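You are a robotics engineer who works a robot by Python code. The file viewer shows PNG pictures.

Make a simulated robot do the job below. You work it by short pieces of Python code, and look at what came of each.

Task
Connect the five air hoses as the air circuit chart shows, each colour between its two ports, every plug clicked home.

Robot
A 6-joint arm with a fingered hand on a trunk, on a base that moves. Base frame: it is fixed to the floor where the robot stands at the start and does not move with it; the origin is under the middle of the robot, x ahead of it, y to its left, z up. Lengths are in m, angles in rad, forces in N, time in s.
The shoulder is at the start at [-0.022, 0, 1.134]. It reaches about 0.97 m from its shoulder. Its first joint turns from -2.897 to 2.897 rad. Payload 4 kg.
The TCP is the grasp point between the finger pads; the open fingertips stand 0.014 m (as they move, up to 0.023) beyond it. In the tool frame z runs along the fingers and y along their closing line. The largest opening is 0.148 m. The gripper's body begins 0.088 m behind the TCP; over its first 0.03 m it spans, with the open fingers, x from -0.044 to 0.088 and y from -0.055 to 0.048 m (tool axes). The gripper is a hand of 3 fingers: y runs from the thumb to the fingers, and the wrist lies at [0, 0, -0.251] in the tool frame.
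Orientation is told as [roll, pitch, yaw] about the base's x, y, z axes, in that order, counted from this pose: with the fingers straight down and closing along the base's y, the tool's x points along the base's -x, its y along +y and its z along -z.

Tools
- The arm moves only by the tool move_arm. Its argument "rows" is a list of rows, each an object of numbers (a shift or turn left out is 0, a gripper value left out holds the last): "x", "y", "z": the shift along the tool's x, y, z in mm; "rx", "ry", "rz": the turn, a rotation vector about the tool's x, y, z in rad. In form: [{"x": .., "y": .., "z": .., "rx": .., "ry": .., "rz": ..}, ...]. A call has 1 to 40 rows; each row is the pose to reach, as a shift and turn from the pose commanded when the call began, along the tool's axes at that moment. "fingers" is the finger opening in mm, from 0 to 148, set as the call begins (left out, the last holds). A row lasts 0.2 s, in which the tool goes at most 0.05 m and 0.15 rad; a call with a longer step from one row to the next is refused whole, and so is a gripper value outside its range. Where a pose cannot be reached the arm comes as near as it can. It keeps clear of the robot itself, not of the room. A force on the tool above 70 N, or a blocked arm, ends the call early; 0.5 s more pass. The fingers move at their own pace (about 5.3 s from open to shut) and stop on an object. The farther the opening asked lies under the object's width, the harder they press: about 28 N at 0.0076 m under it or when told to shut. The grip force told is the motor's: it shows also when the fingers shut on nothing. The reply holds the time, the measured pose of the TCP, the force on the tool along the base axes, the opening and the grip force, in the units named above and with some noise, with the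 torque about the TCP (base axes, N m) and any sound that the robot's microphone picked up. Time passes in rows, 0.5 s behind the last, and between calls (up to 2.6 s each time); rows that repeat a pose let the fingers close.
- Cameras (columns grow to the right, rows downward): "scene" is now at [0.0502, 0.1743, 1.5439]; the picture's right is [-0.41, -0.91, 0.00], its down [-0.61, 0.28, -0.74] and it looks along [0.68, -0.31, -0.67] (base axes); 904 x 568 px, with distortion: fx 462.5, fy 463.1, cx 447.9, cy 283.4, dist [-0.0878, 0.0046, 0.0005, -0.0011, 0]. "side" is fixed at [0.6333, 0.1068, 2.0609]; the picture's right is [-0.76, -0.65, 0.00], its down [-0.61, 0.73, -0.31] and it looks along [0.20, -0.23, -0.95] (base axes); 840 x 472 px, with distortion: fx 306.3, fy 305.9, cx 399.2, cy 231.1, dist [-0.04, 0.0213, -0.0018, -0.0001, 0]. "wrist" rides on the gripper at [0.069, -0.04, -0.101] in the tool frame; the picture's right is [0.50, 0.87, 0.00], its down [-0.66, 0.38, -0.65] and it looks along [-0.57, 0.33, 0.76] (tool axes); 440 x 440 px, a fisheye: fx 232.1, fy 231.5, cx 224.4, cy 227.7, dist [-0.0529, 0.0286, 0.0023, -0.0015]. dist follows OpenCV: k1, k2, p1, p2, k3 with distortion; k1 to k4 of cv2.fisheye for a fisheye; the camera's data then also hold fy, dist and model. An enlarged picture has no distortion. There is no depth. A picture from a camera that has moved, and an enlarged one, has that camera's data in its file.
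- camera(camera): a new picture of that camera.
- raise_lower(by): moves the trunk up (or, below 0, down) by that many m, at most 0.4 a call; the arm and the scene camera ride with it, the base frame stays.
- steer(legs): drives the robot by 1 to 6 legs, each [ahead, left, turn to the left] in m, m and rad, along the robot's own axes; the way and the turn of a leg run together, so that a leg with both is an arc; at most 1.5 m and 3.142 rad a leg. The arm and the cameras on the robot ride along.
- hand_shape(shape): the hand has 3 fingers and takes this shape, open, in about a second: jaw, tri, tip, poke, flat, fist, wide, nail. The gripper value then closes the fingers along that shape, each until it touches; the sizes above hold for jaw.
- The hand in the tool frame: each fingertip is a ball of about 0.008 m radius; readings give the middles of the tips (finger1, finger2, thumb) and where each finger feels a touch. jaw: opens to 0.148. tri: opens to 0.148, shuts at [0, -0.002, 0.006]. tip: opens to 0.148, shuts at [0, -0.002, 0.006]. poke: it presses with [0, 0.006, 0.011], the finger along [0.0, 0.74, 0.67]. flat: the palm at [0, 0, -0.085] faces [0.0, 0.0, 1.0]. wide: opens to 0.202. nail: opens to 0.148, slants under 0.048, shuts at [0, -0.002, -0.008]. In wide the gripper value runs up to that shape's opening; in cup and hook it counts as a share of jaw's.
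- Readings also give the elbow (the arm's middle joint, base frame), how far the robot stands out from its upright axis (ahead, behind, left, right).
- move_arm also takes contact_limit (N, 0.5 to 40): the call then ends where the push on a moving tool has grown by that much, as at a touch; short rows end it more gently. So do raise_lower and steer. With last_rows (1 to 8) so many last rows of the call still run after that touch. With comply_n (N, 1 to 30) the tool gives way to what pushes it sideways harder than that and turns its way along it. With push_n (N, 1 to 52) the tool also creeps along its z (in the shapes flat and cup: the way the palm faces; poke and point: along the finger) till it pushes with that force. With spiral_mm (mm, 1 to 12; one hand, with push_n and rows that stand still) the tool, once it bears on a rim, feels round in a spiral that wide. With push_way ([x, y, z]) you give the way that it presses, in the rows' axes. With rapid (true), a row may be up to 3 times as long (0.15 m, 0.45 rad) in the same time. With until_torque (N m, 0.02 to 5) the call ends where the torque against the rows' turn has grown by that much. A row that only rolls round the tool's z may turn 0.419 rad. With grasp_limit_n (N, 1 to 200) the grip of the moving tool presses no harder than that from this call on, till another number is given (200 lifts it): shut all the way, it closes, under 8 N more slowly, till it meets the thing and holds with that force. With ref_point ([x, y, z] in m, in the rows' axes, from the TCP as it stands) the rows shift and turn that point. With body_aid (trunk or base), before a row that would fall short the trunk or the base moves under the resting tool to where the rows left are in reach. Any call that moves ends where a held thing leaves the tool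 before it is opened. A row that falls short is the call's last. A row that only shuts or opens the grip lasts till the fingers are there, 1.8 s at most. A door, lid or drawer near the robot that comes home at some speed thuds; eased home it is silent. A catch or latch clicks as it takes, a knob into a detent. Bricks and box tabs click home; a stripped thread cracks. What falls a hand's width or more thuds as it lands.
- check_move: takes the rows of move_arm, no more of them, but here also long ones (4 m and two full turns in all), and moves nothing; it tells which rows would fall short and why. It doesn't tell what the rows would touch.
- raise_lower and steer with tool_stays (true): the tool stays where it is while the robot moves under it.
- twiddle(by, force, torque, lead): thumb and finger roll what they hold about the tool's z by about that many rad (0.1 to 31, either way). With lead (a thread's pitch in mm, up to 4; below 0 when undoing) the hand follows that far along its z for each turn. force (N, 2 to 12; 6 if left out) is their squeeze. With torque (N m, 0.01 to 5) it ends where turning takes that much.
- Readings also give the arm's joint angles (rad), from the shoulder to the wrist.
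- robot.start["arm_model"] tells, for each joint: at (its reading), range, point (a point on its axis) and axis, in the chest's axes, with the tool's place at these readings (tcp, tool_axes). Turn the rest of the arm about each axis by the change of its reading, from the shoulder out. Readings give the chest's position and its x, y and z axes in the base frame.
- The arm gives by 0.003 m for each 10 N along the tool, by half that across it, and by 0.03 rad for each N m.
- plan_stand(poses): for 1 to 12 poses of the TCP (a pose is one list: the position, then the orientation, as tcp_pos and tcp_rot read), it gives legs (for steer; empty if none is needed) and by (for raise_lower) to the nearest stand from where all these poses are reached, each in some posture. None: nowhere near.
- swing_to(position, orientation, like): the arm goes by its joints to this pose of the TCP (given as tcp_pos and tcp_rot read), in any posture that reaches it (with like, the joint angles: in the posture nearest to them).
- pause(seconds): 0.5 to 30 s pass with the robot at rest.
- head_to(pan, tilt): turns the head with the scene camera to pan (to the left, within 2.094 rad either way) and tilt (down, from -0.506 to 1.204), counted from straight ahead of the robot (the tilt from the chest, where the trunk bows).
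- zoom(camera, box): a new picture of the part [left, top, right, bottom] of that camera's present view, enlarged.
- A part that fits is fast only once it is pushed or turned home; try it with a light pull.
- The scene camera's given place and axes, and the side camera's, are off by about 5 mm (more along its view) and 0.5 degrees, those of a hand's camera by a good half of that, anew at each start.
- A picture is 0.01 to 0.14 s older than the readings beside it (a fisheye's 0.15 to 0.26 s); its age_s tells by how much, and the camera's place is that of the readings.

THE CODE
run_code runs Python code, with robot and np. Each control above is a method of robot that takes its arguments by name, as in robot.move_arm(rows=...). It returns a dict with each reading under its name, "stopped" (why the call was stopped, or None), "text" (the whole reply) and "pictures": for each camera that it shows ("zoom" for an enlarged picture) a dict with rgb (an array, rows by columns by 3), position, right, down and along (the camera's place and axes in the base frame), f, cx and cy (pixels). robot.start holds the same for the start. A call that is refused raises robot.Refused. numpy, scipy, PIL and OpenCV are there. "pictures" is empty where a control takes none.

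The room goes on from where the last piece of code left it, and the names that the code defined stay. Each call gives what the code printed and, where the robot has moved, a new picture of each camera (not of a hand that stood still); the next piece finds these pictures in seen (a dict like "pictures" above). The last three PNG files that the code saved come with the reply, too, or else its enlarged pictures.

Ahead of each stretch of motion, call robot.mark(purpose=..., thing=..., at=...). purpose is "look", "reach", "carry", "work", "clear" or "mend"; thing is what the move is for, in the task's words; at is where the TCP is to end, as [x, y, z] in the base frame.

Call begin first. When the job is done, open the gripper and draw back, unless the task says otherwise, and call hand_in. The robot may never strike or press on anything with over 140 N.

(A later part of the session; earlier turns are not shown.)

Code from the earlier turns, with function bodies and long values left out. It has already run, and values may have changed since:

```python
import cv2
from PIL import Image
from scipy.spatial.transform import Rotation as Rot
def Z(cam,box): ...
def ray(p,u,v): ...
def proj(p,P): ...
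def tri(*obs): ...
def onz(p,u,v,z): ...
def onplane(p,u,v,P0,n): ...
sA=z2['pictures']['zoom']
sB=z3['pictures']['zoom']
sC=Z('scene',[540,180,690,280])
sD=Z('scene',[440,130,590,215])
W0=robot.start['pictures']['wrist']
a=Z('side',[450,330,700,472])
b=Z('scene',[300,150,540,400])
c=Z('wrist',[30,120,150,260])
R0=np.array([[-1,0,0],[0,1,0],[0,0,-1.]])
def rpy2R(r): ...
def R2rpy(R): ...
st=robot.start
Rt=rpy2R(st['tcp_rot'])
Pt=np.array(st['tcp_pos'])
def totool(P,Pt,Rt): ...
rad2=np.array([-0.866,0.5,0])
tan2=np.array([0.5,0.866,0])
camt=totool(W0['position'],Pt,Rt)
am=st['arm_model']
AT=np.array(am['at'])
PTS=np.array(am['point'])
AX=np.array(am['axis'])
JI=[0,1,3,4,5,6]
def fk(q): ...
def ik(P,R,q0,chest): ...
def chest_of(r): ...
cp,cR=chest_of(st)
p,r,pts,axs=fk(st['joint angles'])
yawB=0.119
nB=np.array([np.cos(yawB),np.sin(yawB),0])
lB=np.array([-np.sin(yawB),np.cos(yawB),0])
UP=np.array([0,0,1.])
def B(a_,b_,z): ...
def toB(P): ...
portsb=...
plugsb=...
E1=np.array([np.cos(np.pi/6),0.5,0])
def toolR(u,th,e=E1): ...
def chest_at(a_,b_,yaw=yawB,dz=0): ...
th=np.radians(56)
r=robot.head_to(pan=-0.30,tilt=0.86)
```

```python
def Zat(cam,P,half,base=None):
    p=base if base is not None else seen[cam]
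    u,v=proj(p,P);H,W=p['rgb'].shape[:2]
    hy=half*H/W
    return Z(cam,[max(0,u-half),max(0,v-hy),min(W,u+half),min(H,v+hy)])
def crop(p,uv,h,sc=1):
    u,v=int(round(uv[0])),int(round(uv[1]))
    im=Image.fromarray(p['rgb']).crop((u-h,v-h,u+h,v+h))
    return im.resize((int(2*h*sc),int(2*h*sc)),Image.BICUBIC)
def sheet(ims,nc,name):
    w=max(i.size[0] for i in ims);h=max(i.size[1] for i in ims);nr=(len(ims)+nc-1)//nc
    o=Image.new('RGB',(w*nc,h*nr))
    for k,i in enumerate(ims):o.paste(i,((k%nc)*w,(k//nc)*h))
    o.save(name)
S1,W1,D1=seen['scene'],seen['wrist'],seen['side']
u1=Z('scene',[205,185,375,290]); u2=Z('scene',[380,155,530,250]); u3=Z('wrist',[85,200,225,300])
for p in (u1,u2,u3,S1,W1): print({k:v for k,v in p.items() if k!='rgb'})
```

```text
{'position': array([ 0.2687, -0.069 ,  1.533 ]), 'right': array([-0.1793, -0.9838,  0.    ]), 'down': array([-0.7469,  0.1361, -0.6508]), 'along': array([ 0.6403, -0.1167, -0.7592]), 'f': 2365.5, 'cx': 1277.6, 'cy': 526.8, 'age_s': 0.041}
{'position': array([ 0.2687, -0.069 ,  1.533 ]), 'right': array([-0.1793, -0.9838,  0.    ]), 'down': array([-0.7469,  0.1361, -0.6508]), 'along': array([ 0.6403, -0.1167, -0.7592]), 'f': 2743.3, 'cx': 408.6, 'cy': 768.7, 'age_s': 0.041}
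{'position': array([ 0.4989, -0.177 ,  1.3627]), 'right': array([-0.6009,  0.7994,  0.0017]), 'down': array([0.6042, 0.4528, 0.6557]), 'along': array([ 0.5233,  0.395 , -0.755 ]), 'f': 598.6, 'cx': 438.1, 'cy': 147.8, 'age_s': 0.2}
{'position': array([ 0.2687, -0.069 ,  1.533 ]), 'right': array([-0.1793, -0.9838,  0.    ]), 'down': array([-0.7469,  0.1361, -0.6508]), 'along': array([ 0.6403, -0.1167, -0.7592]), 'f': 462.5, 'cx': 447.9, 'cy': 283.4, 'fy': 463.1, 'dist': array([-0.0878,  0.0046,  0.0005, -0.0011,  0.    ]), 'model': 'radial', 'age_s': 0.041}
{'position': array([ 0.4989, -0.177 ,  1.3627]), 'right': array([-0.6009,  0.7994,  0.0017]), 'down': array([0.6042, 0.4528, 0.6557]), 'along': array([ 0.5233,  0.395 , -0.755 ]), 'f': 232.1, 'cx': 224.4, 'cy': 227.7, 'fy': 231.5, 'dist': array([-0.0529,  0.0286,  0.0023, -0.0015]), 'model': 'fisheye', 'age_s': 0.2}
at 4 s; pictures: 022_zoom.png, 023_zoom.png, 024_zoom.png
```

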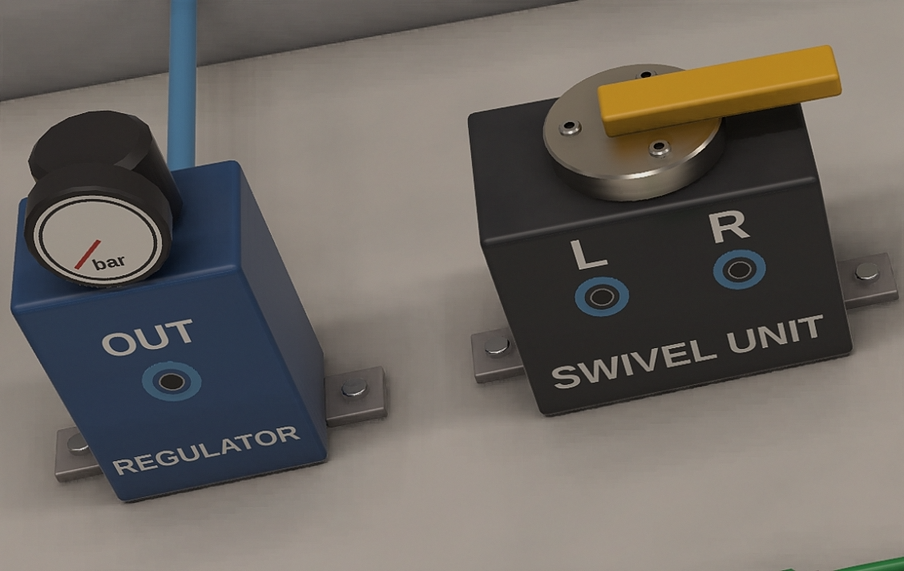

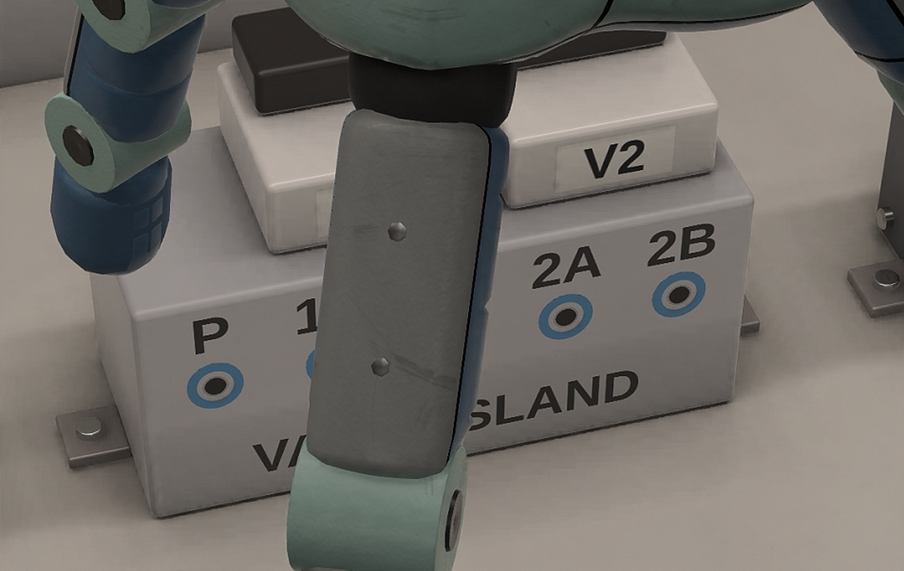

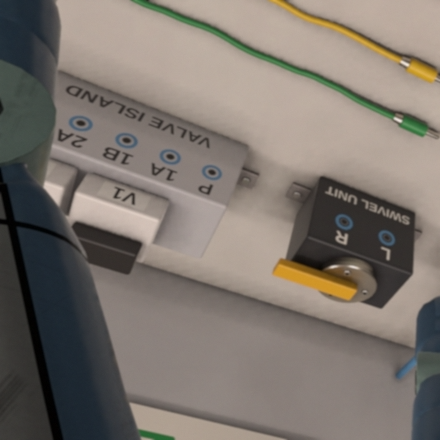

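```python
from scipy import ndimage as ndi
from scipy.optimize import least_squares, minimize
def find_ring(p,P,search=0.02,res=0.0002):
    g=np.arange(-search-0.012,search+0.012,res)
    X,Y=np.meshgrid(g,g)
    pts=P+X.reshape(-1,1)*(-lB)+Y.reshape(-1,1)*(-UP)
    uv=proj(p,pts).astype(np.float32).reshape(len(g),len(g),2)
    im=cv2.remap(p['rgb'],uv[...,0],uv[...,1],cv2.INTER_CUBIC).astype(np.float32)
    bl=(im[...,2]+im[...,1])/2-im[...,0]
    k=np.arange(-0.012,0.01201,res);kx,ky=np.meshgrid(k,k);rr=np.hypot(kx,ky)
    T=ndi.gaussian_filter(((rr>0.006)&(rr<0.0095)).astype(np.float32),1.5)
    m=cv2.matchTemplate(bl,T,cv2.TM_CCOEFF_NORMED)
    j,i=np.unravel_index(np.argmax(m),m.shape)
    def sub(a,b,c): return 0.5*(a-c)/(a-2*b+c+1e-12)
    di=sub(*m[j,i-1:i+2]) if 0<i<m.shape[1]-1 else 0; dj=sub(*m[j-1:j+2,i]) if 0<j<m.shape[0]-1 else 0
    x=g[0]+(i+di+(len(k)-1)/2)*res;y=g[0]+(j+dj+(len(k)-1)/2)*res
    return proj(p,P-x*lB-y*UP),float(m[j,i])
def colmask(rgb,c):
    f=rgb.astype(np.float32);R_,G_,B_=f[...,0],f[...,1],f[...,2];s=R_+G_+B_+20
    if c=='g': return (G_-R_)/s>0.08
    if c=='y': return ((R_+G_)/2-B_)/s>0.17
    if c=='r': return (R_-G_)/s>0.17
    if c=='b': return (B_-R_)/s>0.10
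    if c=='k': return (f.max(2)<95)&((R_-B_)/s<0.035)
def find_body(p,P,c,rad=0.03):
    uv=proj(p,P);sc=p['f']/((P-p['position'])@p['along'])
    m=colmask(cv2.GaussianBlur(p['rgb'],(0,0),0.7),c).astype(np.uint8)
    k1=max(3,int(sc*0.002)|1); m=cv2.morphologyEx(m,cv2.MORPH_CLOSE,cv2.getStructuringElement(cv2.MORPH_ELLIPSE,(k1,k1)))
    k=max(3,int(sc*0.009)|1); m=cv2.morphologyEx(m,cv2.MORPH_OPEN,cv2.getStructuringElement(cv2.MORPH_ELLIPSE,(k,k)))
    cs,_=cv2.findContours(m,cv2.RETR_EXTERNAL,cv2.CHAIN_APPROX_NONE);best=None
    for cn in cs:
        h=cv2.convexHull(cn);M=cv2.moments(h)
        if M['m00']<1:continue
        cc=np.array([M['m10'],M['m01']])/M['m00'];d=np.linalg.norm(cc-uv)
        if d<rad*sc and (best is None or d<best[0]):best=(d,cc,M['m00']/sc**2*1e6)
    return (best[1],best[2]) if best else (None,0)
PT={n:B(0.921,b_,0.935) for n,b_ in portsb.items()}
for n,(a_,b_,sg) in plugsb.items(): PT[n]=B(a_,b_+sg*0.008,0.886)
OBS=[]
def mark_im(p,uv,h,label,out=110):
    im=np.array(crop(p,uv,h,out/(2*h)));sc=out/(2*h)
    c=((uv-np.round(uv))+h+0.5)*sc-0.5
    cv2.drawMarker(im,(int(round(c[0])),int(round(c[1]))),(255,0,255),cv2.MARKER_CROSS,9,1)
    cv2.putText(im,label,(2,11),0,0.38,(255,255,0),1);return Image.fromarray(im)
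def observe(cam,names,pic=None,half=None):
    ims=[]
    for n in names:
        try:
            p=pic if pic is not None else Zat(cam,PT[n],half or {'scene':75,'side':70,'wrist':36}[cam])
        except Exception as ex:
            print(n,'no zoom',ex);continue
        if n in portsb: uv,q=find_ring(p,PT[n],0.018); ok=q>0.55
        else: uv,q=find_body(p,PT[n],n[0]); ok=uv is not None
        if not ok: print(cam,n,'not found',q);continue
        sc=p['f']/((PT[n]-p['position'])@p['along'])
        OBS.append(dict(cam=cam,n=n,p={k:v for k,v in p.items() if k!='rgb'},uv=uv,q=q))
        ims.append(mark_im(p,uv,int(sc*(0.014 if n in portsb else 0.026)),f'{len(OBS)-1} {cam[:2]} {n} {q:.2f}'))
    return ims
ims=[]
ims+=observe('scene',['OUT'],sA)+observe('scene',['kL','rL'],sB)+observe('scene',['gR','yR','rR','bR','kR'],sC)+observe('scene',['PUSH','PULL','2B'],sD)
ims+=observe('scene',[n for n in PT if n not in('1A','1B','PUSH')])
ims+=observe('side',list(PT))
ims+=observe('wrist',[n for n in PT if n not in('2B',)])
sheet(ims,10,'sheet.png')
```

```text
wrist PULL not found 0.2297598123550415
at 4 s; pictures: sheet.png
```

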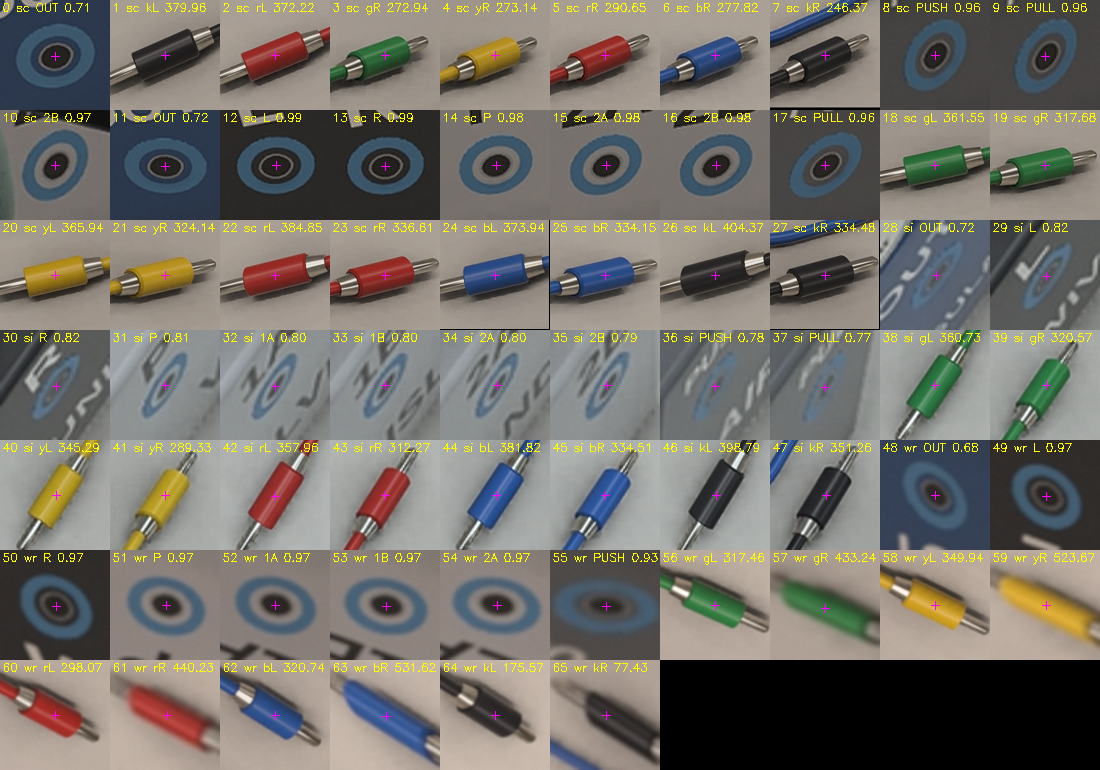

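```python
CAL={c:np.zeros(6) for c in('scene','side','wrist')}
def corr(p,cam,d=None,extra=None):
    d=CAL[cam] if d is None else d
    if extra is not None: d=d+extra
    M=np.stack([p['right'],p['down'],p['along']],1)
    M2=M@Rot.from_rotvec(d[3:]).as_matrix()
    q=dict(p);q['position']=np.array(p['position'])+M@d[:3];q['right'],q['down'],q['along']=M2.T
    return q
for i in (57,59,61,63,65): OBS[i]['bad']=True
for i,o in enumerate(OBS): o['view']=(o['cam'],0 if i<11 else 1)
def bundle(verbose=True,zfix=None):
    obs=[o for o in OBS if not o.get('bad')]
    names=sorted({o['n'] for o in obs});cams=['scene','side','wrist'];views=sorted({o['view'] for o in obs if o['cam']!='side'})
    x0=np.r_[np.concatenate([CAL[c] for c in cams]),np.concatenate([PT[n] for n in names]),np.zeros(6*len(views))]
    sig={'scene':[.004,.004,.008,.007,.007,.007],'side':[.004,.004,.008,.007,.007,.007],'wrist':[.0025,.0025,.004,.004,.004,.004]}
    def un(x):
        return {c:x[6*i:6*i+6] for i,c in enumerate(cams)},{n:x[18+3*i:21+3*i] for i,n in enumerate(names)},{v:x[18+3*len(names)+6*i:24+3*len(names)+6*i] for i,v in enumerate(views)}
    def res(x,raw=False):
        C,P,V=un(x);out=[];mm=[];cache={}
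        for o in obs:
            key=o['view']
            p=corr(o['p'],o['cam'],C[o['cam']],V.get(key))
            d=(P[o['n']]-p['position'])@p['along']
            e_=(proj(p,P[o['n']])-o['uv'])/p['f']*d
            mm.append(e_*1000);out+=list(e_/(0.0003 if o['n'] in portsb else 0.0006))
        if raw:return mm
        for c in cams: out+=list(C[c]/sig[c])
        for v in views: out+=list(V[v]/np.array([.0005]*3+[.0012]*3))
        zp=[P[n][2] for n in names if n in plugsb];out+=list((zp-np.mean(zp))/0.0003)
        if zfix is not None: out.append((np.mean(zp)-zfix)/0.0004)
        zp=[P[n][2] for n in names if n in portsb];out+=list((zp-np.mean(zp))/0.0005)
        return np.array(out)
    s=least_squares(res,x0,loss='soft_l1',x_scale=0.001,max_nfev=25)
    C,P,V=un(s.x);CAL.update(C);PT.update(P)
    sd=np.sqrt(np.diag(np.linalg.inv(s.jac.T@s.jac)));_,Ps,_=un(sd)
    if verbose:
        for c in cams:print(c,C[c])
        for v in views:print(v,V[v])
        for n in names:print(n,toB(P[n]),(Ps[n]*1000).round(1))
        mm=np.array(res(s.x,True));print('rms mm',np.sqrt((mm**2).mean()),[(o['cam'],o['n'],m.round(1).tolist()) for o,m in zip(obs,mm) if np.abs(m).max()>0.9])
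bundle()
```

```text
scene [-0.0017 -0.0016 -0.001  -0.0004 -0.0133 -0.0046]
side [-0.0019 -0.0035 -0.0071 -0.0044 -0.0025  0.005 ]
wrist [ 0.0013 -0.0029  0.0009  0.     -0.0023 -0.0026]
('scene', 0) [0.     0.     0.0001 0.0001 0.0003 0.0002]
('scene', 1) [-0.     -0.0001 -0.0002 -0.0001 -0.0005 -0.0003]
('wrist', 1) [ 0.     -0.0001  0.      0.     -0.0002 -0.0002]
1A [ 0.926  -0.2652  0.9387] [3.3 3.3 3.7]
1B [ 0.9258 -0.305   0.9389] [3.4 3.4 3.7]
2A [ 0.9256 -0.3449  0.9388] [3.4 3.5 3.7]
2B [ 0.9256 -0.3848  0.9387] [3.5 3.6 3.7]
L [ 0.9272 -0.0352  0.9386] [3.1 2.9 3.7]
OUT [0.9277 0.1148 0.9388] [3.2 2.8 3.7]
P [ 0.9263 -0.225   0.9388] [3.3 3.2 3.7]
PULL [ 0.9243 -0.6664  0.9388] [4.1 4.7 3.7]
PUSH [ 0.9249 -0.5224  0.9388] [3.7 4.1 3.7]
R [ 0.927  -0.0851  0.9386] [3.2 3.  3.7]
bL [0.6232 0.0037 0.892 ] [2.9 2.6 3.6]
bR [ 0.6005 -0.6586  0.892 ] [3.6 4.6 3.6]
gL [ 0.8116 -0.067   0.892 ] [3.1 2.8 3.6]
gR [ 0.8078 -0.7295  0.892 ] [4.1 4.9 3.6]
kL [0.5781 0.1633 0.892 ] [3.  2.5 3.6]
kR [ 0.5757 -0.4993  0.892 ] [3.3 3.9 3.6]
rL [0.6741 0.1128 0.892 ] [3.  2.5 3.6]
rR [ 0.672  -0.5498  0.892 ] [3.5 4.1 3.6]
yL [ 0.7498 -0.0921  0.892 ] [3.  2.8 3.6]
yR [ 0.7476 -0.7547  0.892 ] [4.  5.  3.6]
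rms mm 0.15528975070481563 []
at 4 s; pictures: none, as the robot has not moved
```

```python
nP=np.array([np.cos(0.1146),np.sin(0.1146),0]); lP=np.cross(UP,nP)
CUR={'P':np.array(r['tcp_pos']),'R':rpy2R(r['tcp_rot'])}; LAST={'r':r}
def rows_for(poses):
    out=[]
    for P,R in poses:
        d=CUR['R'].T@(P-CUR['P'])*1000; rv=Rot.from_matrix(CUR['R'].T@R).as_rotvec()
        out.append(dict(x=float(d[0]),y=float(d[1]),z=float(d[2]),rx=float(rv[0]),ry=float(rv[1]),rz=float(rv[2])))
    return out
def brief(r):
    skip=('elbow','trunk travel','robot x','stands out','chest axes','head pan','shape')
    print(' | '.join(l for l in r['text'].split('\n') if not l.startswith(skip)))
def meas(r=None):
    r=r or LAST['r']; return np.array(r['tcp_pos']),rpy2R(r['tcp_rot'])
def run(poses,**kw):
    r=robot.move_arm(rows=rows_for(poses),**kw); LAST['r']=r
    Pm,Rm=meas(r)
    if r['stopped'] or 'push_n' in kw or 'comply_n' in kw: CUR['P'],CUR['R']=Pm,Rm
    else: CUR['P'],CUR['R']=poses[-1]
    brief(r); print('  err mm',toB(Pm-poses[-1][0])*1000,'rot',Rot.from_matrix(Rm@poses[-1][1].T).as_rotvec())
    return r
def ikpos(P,q,chest):
    cp,cR=chest;Pc=cR.T@(P-cp);q=np.array(q,float)
    for it in range(50):
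        p,_,pts,axs=fk(q);J=np.cross(axs[:3],p-pts[:3]).T
        q[[0,1,3]]+=np.linalg.solve(J,Pc-p)
        if np.linalg.norm(Pc-p)<1e-5:break
    return q,Rot.from_matrix(cR@fk(q)[1]).as_matrix()
PINCH=-0.5*0.0173*E1+np.array([0,0,0.009])
ch=chest_of(r)
Rg=toolR(lP,th); Pg=PT['gL']-0.008*lP-Rg@PINCH
Ppre=Pg+0.04*UP
q0=np.array(r['joint angles']); q1,er=ik(Ppre,Rg,[0,0.6,0,1.7,-1.5,-0.8,1.0],ch); print(q1,er)
poses=[];q=q0.copy()
for s_ in np.linspace(0,0.36,11)[1:]:
    qq=q0+(q1-q0)*s_; qq[[0,1,3]]=q[[0,1,3]]
    P=CUR['P']+(Ppre-CUR['P'])*s_*np.array([1,1,0.6]); q,R=ikpos(P,qq,ch); poses.append((P,R))
print(q, max(np.linalg.norm(Rot.from_matrix(poses[i][1].T@poses[i+1][1]).as_rotvec()) for i in range(len(poses)-1)))
for s_ in np.linspace(0,1,6): print(toB(ch[0]+ch[1]@fk(q+(q1-q)*s_)[0]))
print(robot.check_move(rows=rows_for(poses))['text'])
```

```text
[-0.0003  0.9153  0.      1.2782 -2.0274 -1.1774  1.966 ] 2.9771678587530548e-05
[-0.4774 -0.2367  0.      2.1922 -0.7523  0.5131 -0.1102] 0.10477615380238564
[ 0.64   -0.1526  1.1918]
[ 0.7535 -0.1038  1.2045]
[ 0.8309 -0.0591  1.1826]
[ 0.8663 -0.0327  1.1238]
[ 0.8585 -0.037   1.0381]
[ 0.8115 -0.0776  0.9442]
every row is in reach
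fingertips at the last pose, as now bent (base frame): [[0.615, -0.012, 1.158], [0.717, -0.061, 1.242], [0.64, -0.151, 1.164]]
at 4 s; pictures: scene, wrist, side
```

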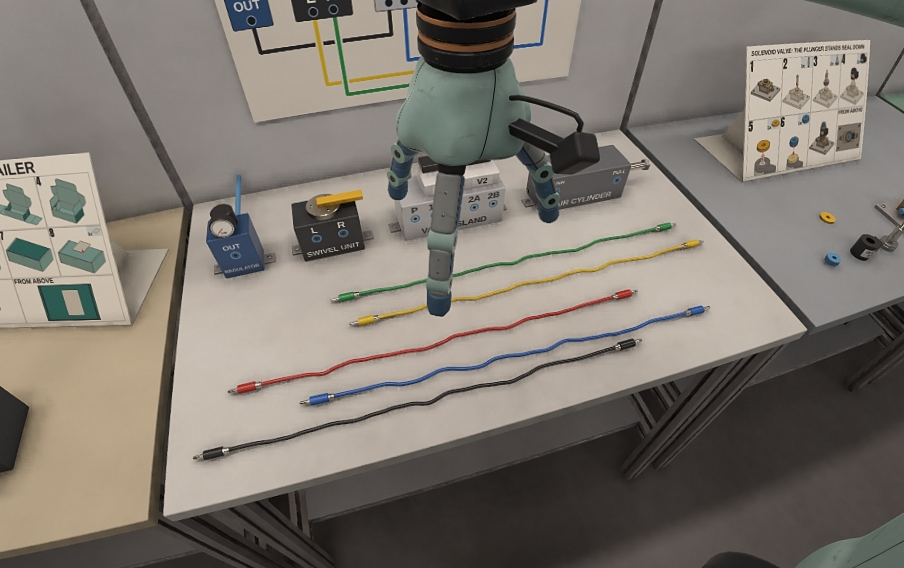

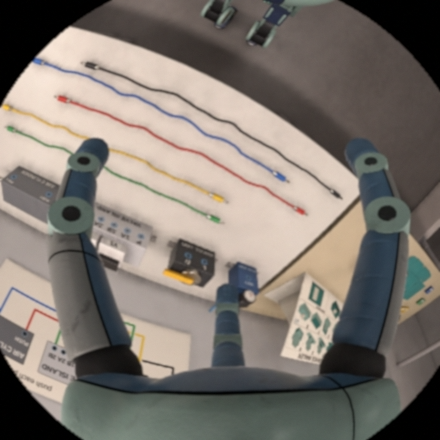

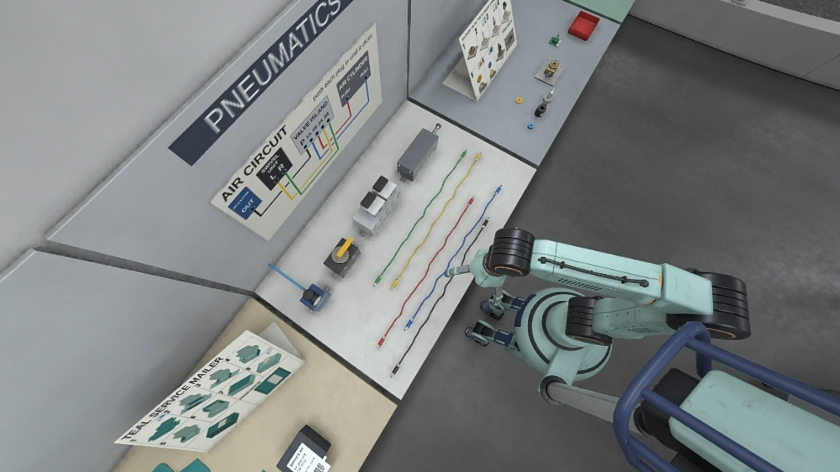

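```python
Ppre=Pg+0.045*UP
q1,er=ik(Ppre,Rg,q1,ch)
poses=[]
for s_ in np.linspace(0,0.38,13)[1:]:
    q=q0+(q1-q0)*s_; q[3]=q0[3]+0.5*s_; q[1]=q0[1]+(q1[1]-q0[1])*s_*0.6
    p_,R_,_,_=fk(q); poses.append((ch[0]+ch[1]@p_,Rot.from_matrix(ch[1]@R_).as_matrix()))
print([toB(p[0]) for p in poses[::4]])
path=[toB(ch[0]+ch[1]@fk(q+(q1-q)*s_)[0]) for s_ in np.linspace(0,1,9)]; print(np.array(path))
robot.mark(purpose='reach',thing='green hose',at=Ppre.tolist())
r=run(poses,fingers=25)
```

```text
[array([ 0.5678, -0.2063,  1.2481]), array([ 0.6561, -0.2491,  1.211 ]), array([ 0.7302, -0.2684,  1.1846])]
[[ 0.7718 -0.2612  1.1628]
 [ 0.8328 -0.2361  1.1637]
 [ 0.8791 -0.2036  1.1568]
 [ 0.9086 -0.1673  1.1401]
 [ 0.9205 -0.1317  1.1134]
 [ 0.9148 -0.1013  1.078 ]
 [ 0.893  -0.0804  1.0364]
 [ 0.8574 -0.0719  0.9921]
 [ 0.8115 -0.0776  0.9492]]
t: 7.0 | tcp_pos: [0.7978, -0.1679, 1.1638] | tcp_rot: [0.377, -0.651, -0.738] | contact_force: [-0.8, 0.0, -0.1] | wrist_torque: [0.01, -0.02, 0.0] | width: 0.0243 | gripper_force: 0.1 | fingertips: [[0.0172, 0.0084, 0.0048], [-0.0152, 0.0085, 0.0065], [-0.0001, -0.0194, 0.0063]] | joint angles: [-0.182, 0.077, 0.0, 1.911, -0.782, 0.466, -0.059] | joints allow a turn about the tool's z of: [2.967, -2.967] | chest position: [0.1922, -0.2655, 1.1374]
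  err mm [ 0.4366 -0.2563  0.9918] rot [-0.0029  0.0053  0.0039]
at 7 s; pictures: scene, wrist, side
```

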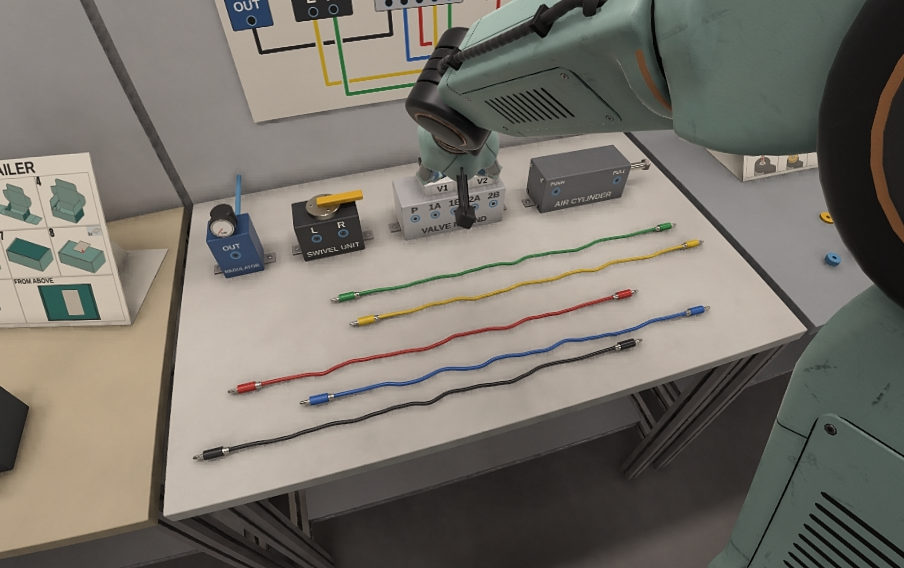

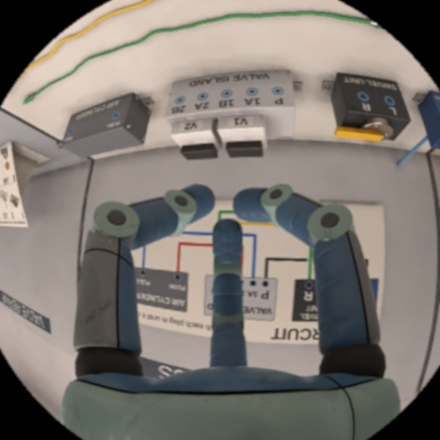

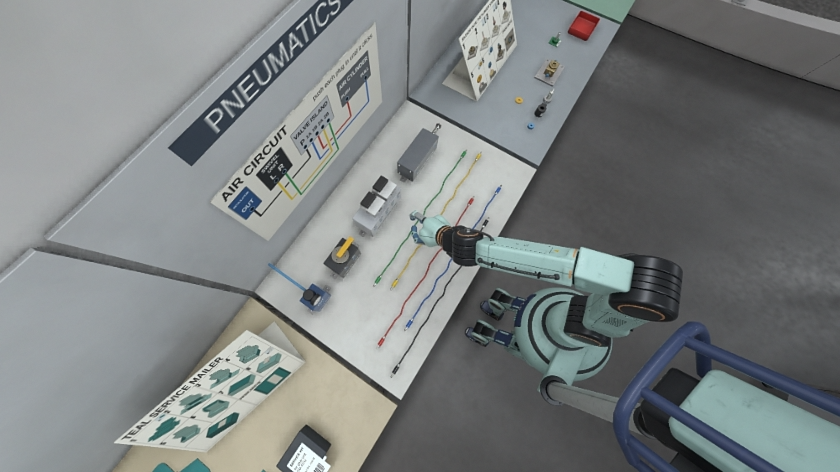

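```python
rr=robot.camera(camera='wrist'); print(rr['text'])
n0=len(OBS)
ims=observe('wrist',['L','R','P','1A','1B','2A','2B','PUSH','PULL'])+observe('scene',['OUT','L','R','P','1A','1B','2A','2B','PUSH','PULL','gL','kR'])
for o in OBS[n0:]: o['view']=(o['cam'],2)
sheet(ims,10,'sheet.png')
w=Z('wrist',[80,100,380,400])
Image.fromarray(w['rgb']).resize((880,880),Image.BICUBIC).save('w.png')
sd=Z('side',[400,205,460,255]); Image.fromarray(sd['rgb']).save('sd.png')
print({k:v for k,v in w.items() if k!='rgb'})
```

```text
taken
scene PULL not found 0.23244713246822357
{'position': array([ 0.6722, -0.1533,  1.1853]), 'right': array([ 0.105 ,  0.9933, -0.0497]), 'down': array([0.1246, 0.0365, 0.9915]), 'along': array([ 0.9867, -0.1102, -0.12  ]), 'f': 210.7, 'cx': 207.3, 'cy': 173.2, 'age_s': 0.216}
at 7 s; pictures: sheet.png, w.png, sd.png
```

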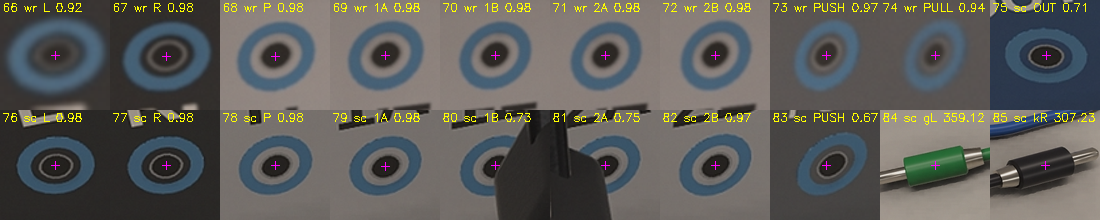

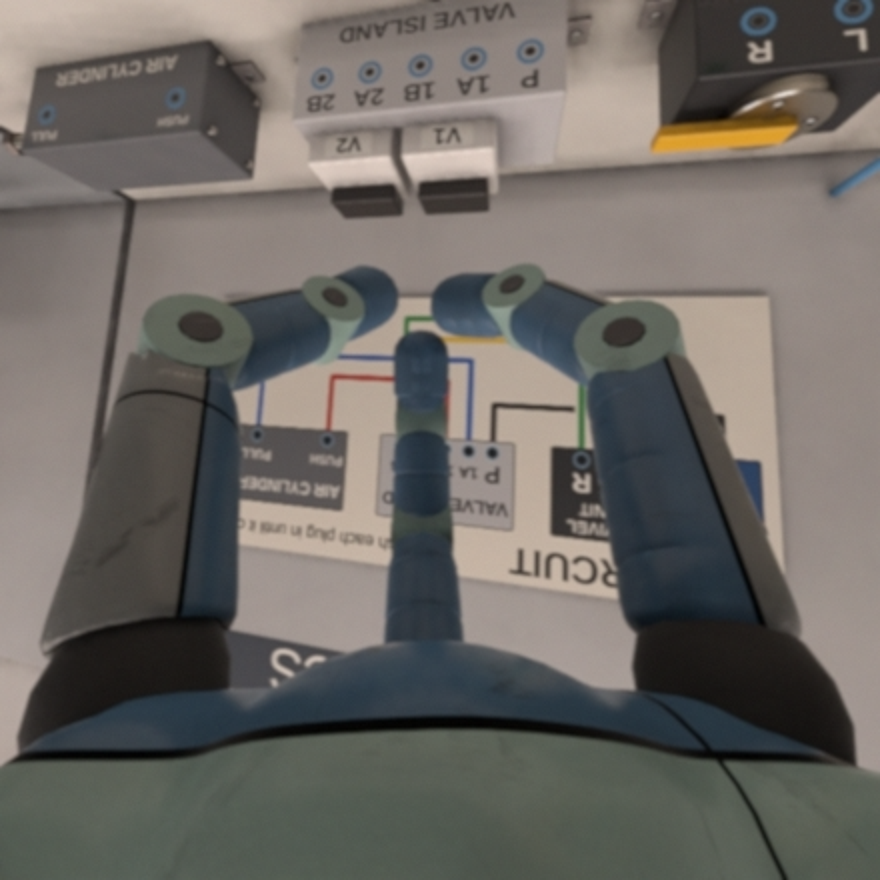

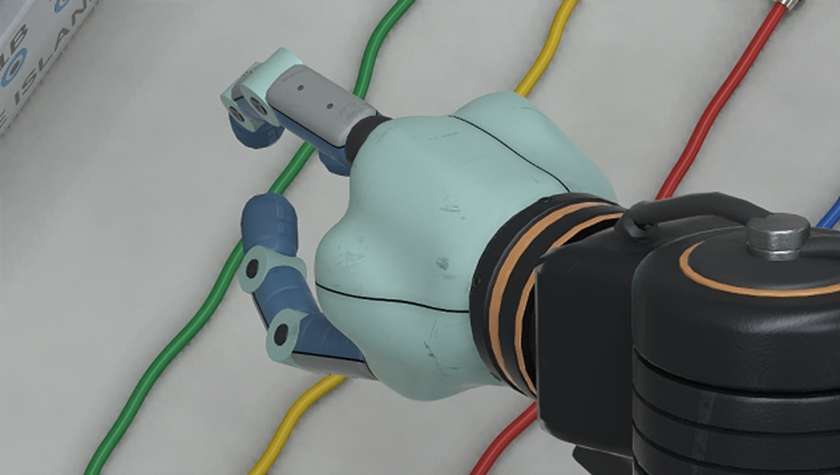

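```python
for i in (80,81,83): OBS[i]['bad']=True
bundle()
Pm,Rm=meas()
wc=corr(w,'wrist'); sdc=corr(sd,'side')
def h2(u,v): return (u-0.5)/2,(v-0.5)/2
t1=np.array([0.5,-0.866,0])
for nm,uvs,t in [('thumb',[(335,297),(200,326)],np.array([1.,0,0])),('f1',[(511,284),(625,332)],t1)]:
    for uv in uvs:
        for off in (0.009,0.010,0.011):
            X=totool(onplane(wc,*h2(*uv),Pm+Rm@t*off,Rm@t),Pm,Rm)-t*off; print(nm,off,X,np.hypot(*X[:2]))
print('tri f1',totool(tri((wc,*h2(511,284)),(sdc,252,268))[0],Pm,Rm),tri((wc,*h2(511,284)),(sdc,252,268))[1],totool(tri((wc,*h2(625,332)),(sdc,281,335))[0],Pm,Rm))
for tp in LAST['r']['fingertips']: print(proj(wc,Pm+Rm@np.array(tp))*2+0.5, proj(sdc,Pm+Rm@np.array(tp)))
```

```text
scene [-0.0025 -0.0038  0.0004 -0.0007 -0.0117 -0.0048]
side [-0.0047 -0.0052 -0.0087 -0.0023 -0.0024  0.0054]
wrist [-0.0018  0.0003  0.002   0.0029 -0.0034 -0.0012]
('scene', 0) [-0.0002  0.0002 -0.0001 -0.0002 -0.0003  0.0001]
('scene', 1) [ 0.0001 -0.0002  0.0001  0.     -0.     -0.0001]
('scene', 2) [ 0.     -0.     -0.0001  0.0002  0.0002 -0.0001]
('wrist', 1) [-0.0001 -0.0004  0.0003  0.0006 -0.0003 -0.0005]
('wrist', 2) [ 0.0001  0.0005 -0.0002 -0.0003  0.      0.0003]
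1A [ 0.9317 -0.2681  0.9359] [1.8 2.1 2.6]
1B [ 0.9314 -0.3081  0.936 ] [1.8 2.1 2.6]
2A [ 0.9312 -0.3483  0.9361] [1.8 2.1 2.6]
2B [ 0.9312 -0.3885  0.936 ] [1.8 2.2 2.6]
L [ 0.9329 -0.037   0.9357] [2.1 2.1 2.6]
OUT [0.9334 0.1135 0.9359] [2.4 2.2 2.6]
P [ 0.9319 -0.2278  0.936 ] [1.9 2.1 2.6]
PULL [ 0.93   -0.6718  0.9359] [1.9 2.6 2.6]
PUSH [ 0.9305 -0.527   0.936 ] [1.8 2.3 2.6]
R [ 0.9326 -0.0872  0.9357] [2.  2.1 2.6]
bL [0.6273 0.0024 0.8894] [2.1 2.1 2.7]
bR [ 0.6043 -0.6635  0.8893] [1.5 2.7 2.7]
gL [ 0.8164 -0.0689  0.8893] [2.1 2.  2.7]
gR [ 0.8126 -0.7351  0.8893] [1.8 2.8 2.7]
kL [0.5822 0.1625 0.8893] [2.4 2.2 2.7]
kR [ 0.5795 -0.5033  0.8893] [1.5 2.4 2.7]
rL [0.6785 0.1117 0.8894] [2.3 2.1 2.7]
rR [ 0.6762 -0.5542  0.8893] [1.5 2.4 2.7]
yL [ 0.7545 -0.094   0.8893] [2.  2.  2.7]
yR [ 0.7521 -0.7603  0.8893] [1.7 2.9 2.7]
rms mm 0.1812016634363577 []
thumb 0.009 [ 0.     -0.029  -0.0175] 0.028957853640315136
thumb 0.01 [ 0.     -0.0292 -0.0189] 0.029151561849444212
thumb 0.011 [ 0.     -0.0293 -0.0204] 0.029345270058573247
thumb 0.009 [ 0.     -0.0502 -0.0422] 0.05016016221292299
thumb 0.01 [ 0.     -0.05   -0.0432] 0.04998471118847909
thumb 0.011 [ 0.     -0.0498 -0.0442] 0.04980926016403525
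f1 0.009 [ 0.0258  0.0149 -0.0124] 0.029751585209172843
f1 0.01 [ 0.0259  0.0149 -0.0139] 0.02988291376039162
f1 0.011 [ 0.026   0.015  -0.0154] 0.030014242311610307
f1 0.009 [ 0.0399  0.023  -0.0411] 0.04607970891468402
f1 0.01 [ 0.0398  0.023  -0.0421] 0.04593397097992906
f1 0.011 [ 0.0397  0.0229 -0.0431] 0.04578823304517401
tri f1 [0.0263 0.0186 0.0043] [0.0039, 0.0039] [ 0.0403  0.0285 -0.0278]
[476.4711 287.2585] [280.9808 224.3631]
[420.4256 355.2124] [269.2369 131.2164]
[364.89   287.4966] [346.3161 155.1179]
at 7 s; pictures: none, as the robot has not moved
```

```python
r=robot.pause(seconds=0.5); LAST['r']=r; brief(r)
def draw_tips(p,cam,r=None,sc=1,extra=()):
    r=r or LAST['r'];Pm,Rm=meas(r);pc=corr(p,cam)
    im=np.array(Image.fromarray(p['rgb']).resize((p['rgb'].shape[1]*sc,p['rgb'].shape[0]*sc),Image.BICUBIC))
    for tp in r['fingertips']:
        C=Pm+Rm@np.array(tp);d=C-pc['position'];d/=np.linalg.norm(d);e1=np.cross(d,[0.3,0.5,0.8]);e1/=np.linalg.norm(e1);e2=np.cross(d,e1)
        an=np.linspace(0,2*np.pi,40)[:,None];uv=(proj(pc,C+0.008*(np.cos(an)*e1+np.sin(an)*e2))+0.5)*sc-0.5
        cv2.polylines(im,[np.round(uv*16).astype(np.int32)],True,(255,255,0),1,cv2.LINE_AA,4)
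    for X in extra:
        uv=(proj(pc,X)+0.5)*sc-0.5;cv2.drawMarker(im,(int(round(uv[0])),int(round(uv[1]))),(255,0,255),cv2.MARKER_CROSS,11,1)
    return Image.fromarray(im)
w=Z('wrist',[165,155,295,285]); draw_tips(w,'wrist',sc=2).save('w.png')
sd=Z('side',[400,205,460,255]); draw_tips(sd,'side').save('sd.png')
```

```text
t: 7.5 | tcp_pos: [0.7976, -0.1679, 1.1639] | tcp_rot: [0.375, -0.654, -0.738] | contact_force: [0.7, -0.9, -0.7] | mean force: [-0.53, 0.28, 0.2] | wrist_torque: [0.01, -0.01, 0.0] | width: 0.0251 | gripper_force: 0.0 | fingertips: [[0.0177, 0.01, 0.0059], [-0.0179, 0.0098, 0.0061], [-0.0001, -0.0194, 0.0063]] | joint angles: [-0.182, 0.077, 0.0, 1.911, -0.782, 0.466, -0.059] | chest position: [0.1922, -0.2655, 1.1374]
at 7 s; pictures: scene, wrist, side, w.png, sd.png
```

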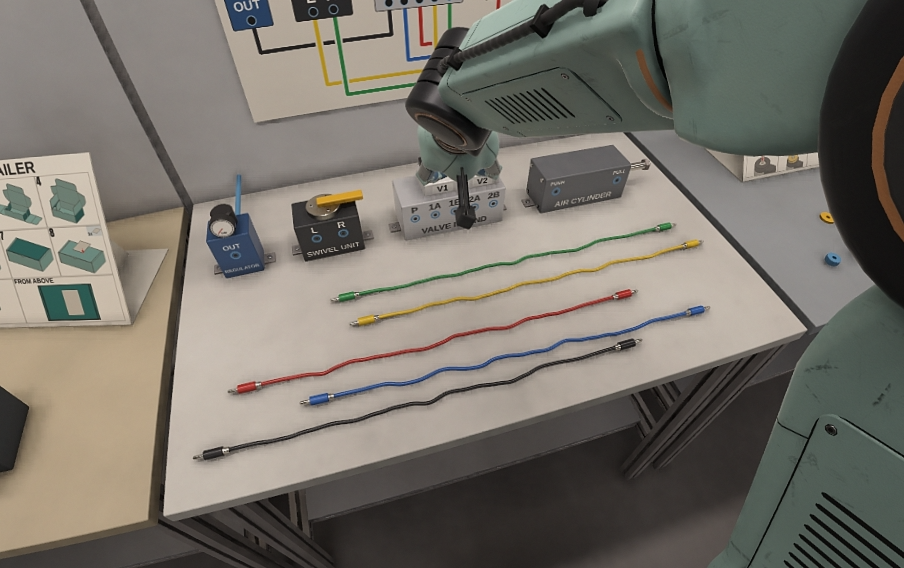

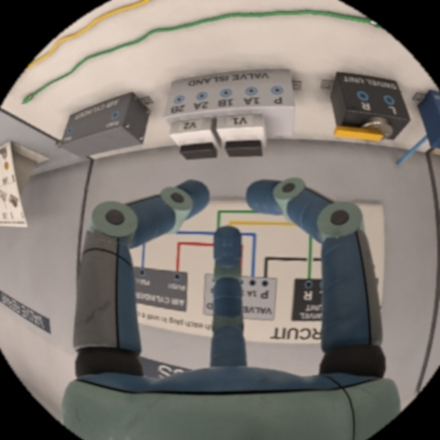

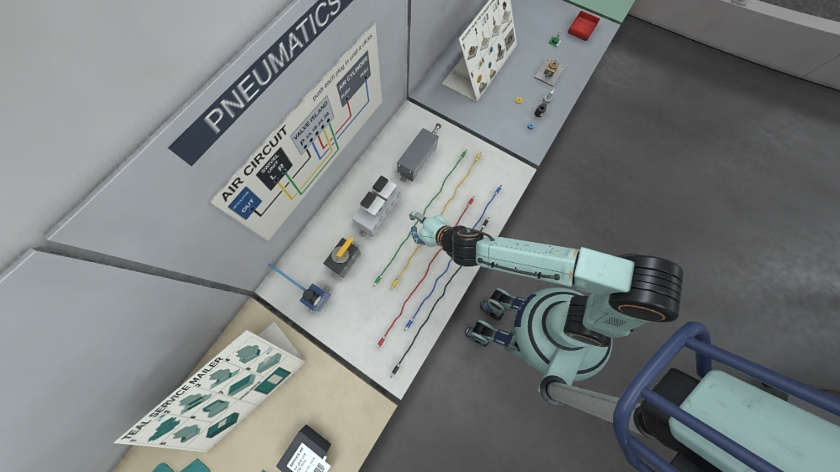

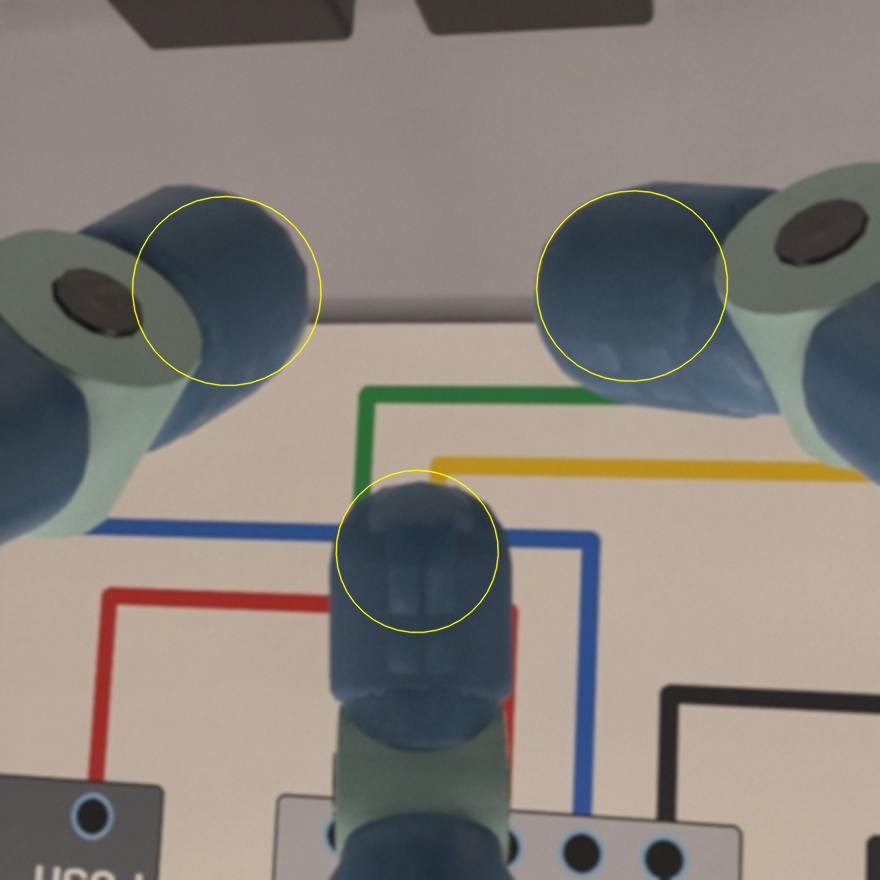

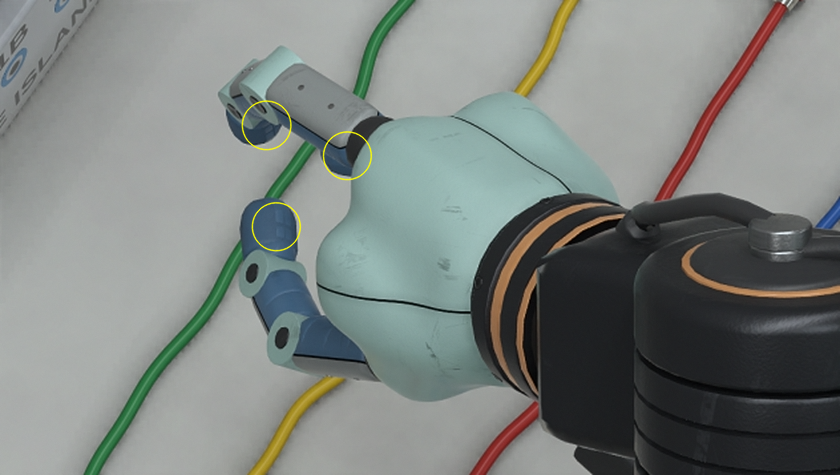

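```python
for o in OBS:
    if o['view']==('wrist',2): o['bad']=True
def add_view(cam,names,vid):
    n0=len(OBS); ims=observe(cam,names)
    for o in OBS[n0:]: o['view']=(cam,vid)
    return ims
ims=add_view('wrist',['L','R','P','1A','1B','2A','2B','PUSH','PULL'],2)
KN=[]
Pm,Rm=meas(); ft=np.array(LAST['r']['fingertips'])
strip=lambda p:{k:v for k,v in p.items() if k!='rgb'}
for i,uv in enumerate([(269,225),(253,120),(345,151)]): KN.append(dict(cam='side',p=strip(sd),uv=np.array(uv,float),X=Pm+Rm@ft[i],s=0.0015))
for i,uv in enumerate([(630,285),(421,555),(220,286)]): KN.append(dict(cam='wrist',p=strip(w),uv=np.array(h2(*uv)),X=Pm+Rm@ft[i],s=0.001))
def bundle(verbose=True,zfix=None):
    obs=[o for o in OBS if not o.get('bad')]
    names=sorted({o['n'] for o in obs});cams=['scene','side','wrist'];views=sorted({o['view'] for o in obs if o['cam']!='side'})
    x0=np.r_[np.concatenate([CAL[c] for c in cams]),np.concatenate([PT[n] for n in names]),np.zeros(6*len(views))]
    sig=np.array([[.004,.004,.008,.007,.007,.007],[.004,.004,.008,.007,.007,.007],[.0025,.0025,.004,.004,.004,.004]])
    al=obs+KN;N=len(names)
    M=np.array([np.stack([o['p']['right'],o['p']['down'],o['p']['along']],1) for o in al]);O=np.array([o['p']['position'] for o in al])
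    xy=np.array([[(o['uv'][0]-o['p']['cx'])/o['p']['f'],(o['uv'][1]-o['p']['cy'])/o['p']['f']] for o in al])
    ci=np.array([cams.index(o['cam']) for o in al]);vi=np.array([views.index(o['view']) if o.get('view') in views else len(views) for o in al]);pi=np.array([names.index(o['n']) for o in obs])
    sg=np.array([o['s'] if 's' in o else (0.0003 if o['n'] in portsb else 0.0006) for o in al]);XK=np.array([o['X'] for o in KN])
    ipl=[i for i,n in enumerate(names) if n in plugsb];ipo=[i for i,n in enumerate(names) if n in portsb]
    def res(x,raw=False):
        C=x[:18].reshape(3,6);P=x[18:18+3*N].reshape(N,3);V=np.r_[x[18+3*N:].reshape(-1,6),np.zeros((1,6))]
        d=C[ci]+V[vi];X=np.r_[P[pi],XK]
        c=np.einsum('nij,ni->nj',M,X-O)-d[:,:3];c=Rot.from_rotvec(-d[:,3:]).apply(c)
        e_=(c[:,:2]-xy*c[:,2:])/np.sqrt(1+(xy**2).sum(1))[:,None]
        if raw:return e_*1000
        out=[(e_/sg[:,None]).ravel(),(C/sig).ravel(),(V[:-1]/np.array([.0004]*3+[.0015]*3)).ravel(),(P[ipl,2]-P[ipl,2].mean())/0.0003,(P[ipo,2]-P[ipo,2].mean())/0.0003]
        if zfix is not None: out.append([(P[ipl,2].mean()-zfix)/0.0004])
        return np.concatenate(out)
    s=least_squares(res,x0,loss='soft_l1',x_scale=0.001,max_nfev=60)
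    for i,c in enumerate(cams):CAL[c]=s.x[6*i:6*i+6]
    for i,n in enumerate(names):PT[n]=s.x[18+3*i:21+3*i]
    sd_=np.sqrt(np.diag(np.linalg.inv(s.jac.T@s.jac)))
    if verbose:
        for c in cams:print(c,CAL[c])
        for i,v in enumerate(views):
            if v[0]=='wrist':print(v,s.x[18+3*N+6*i:24+3*N+6*i])
        for i,n in enumerate(names):
            if verbose is True or n in verbose: print(n,toB(PT[n]),(sd_[18+3*i:21+3*i]*1000).round(1))
        mm=res(s.x,True);print('rms mm',np.sqrt((mm[:len(obs)]**2).mean()),[(o['cam'],o.get('n'),m.round(1).tolist()) for o,m in zip(al,mm) if np.abs(m).max()>0.9])
bundle(['gL','R','2B'])
th=np.radians(55)
PINCH=-0.5*0.0173*E1+np.array([0,0,0.006])
Rg=toolR(lP,th); Pg=PT['gL']-0.008*lP-Rg@PINCH; Ppre=Pg+0.04*UP
ch=chest_of(LAST['r']); q1,er=ik(Ppre,Rg,q1,ch)
robot.mark(purpose='reach',thing='green hose',at=Ppre.tolist())
r=robot.swing_to(position=Ppre.tolist(),orientation=R2rpy(Rg).tolist(),like=q1.tolist()); LAST['r']=r; brief(r)
CUR['P'],CUR['R']=Ppre,Rg
print(Ppre,R2rpy(Rg))
```

```text
scene [-0.0026 -0.0029  0.001  -0.0009 -0.0107 -0.0035]
side [-0.0029 -0.0042 -0.0066 -0.0023 -0.0024  0.0072]
wrist [-0.0016  0.0003  0.0022  0.0037 -0.0033  0.0006]
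('wrist', 1) [-0.0001 -0.0004  0.0001  0.0015 -0.0004 -0.0004]
('wrist', 2) [ 0.0001  0.0002 -0.0001 -0.0006  0.0001  0.0005]
2B [ 0.9288 -0.3885  0.9359] [1.3 1.  1.4]
R [ 0.9307 -0.0879  0.9358] [1.5 0.9 1.4]
gL [ 0.8148 -0.0694  0.8894] [1.6 0.9 1.5]
rms mm 0.18688431435785444 [('side', None, [2.6, 0.5]), ('side', None, [-1.0, 0.3])]
t: 10.5 | tcp_pos: [0.8185, 0.0198, 0.9402] | tcp_rot: [0.616, 0.789, -0.673] | contact_force: [0.3, 1.0, -0.3] | wrist_torque: [-0.01, 0.0, -0.02] | width: 0.025 | gripper_force: 0.1 | fingertips: [[0.0177, 0.01, 0.0059], [-0.0179, 0.0098, 0.0061], [-0.0001, -0.0194, 0.0063]] | joint angles: [-0.005, 0.925, 0.0, 1.26, -2.044, -1.168, 1.986] | chest position: [0.1921, -0.2654, 1.1374]
[0.8182 0.0199 0.94  ] [ 0.6201  0.7887 -0.6675]
at 11 s; pictures: scene, wrist, side, 119_zoom.png, 120_zoom.png, 121_zoom.png
```

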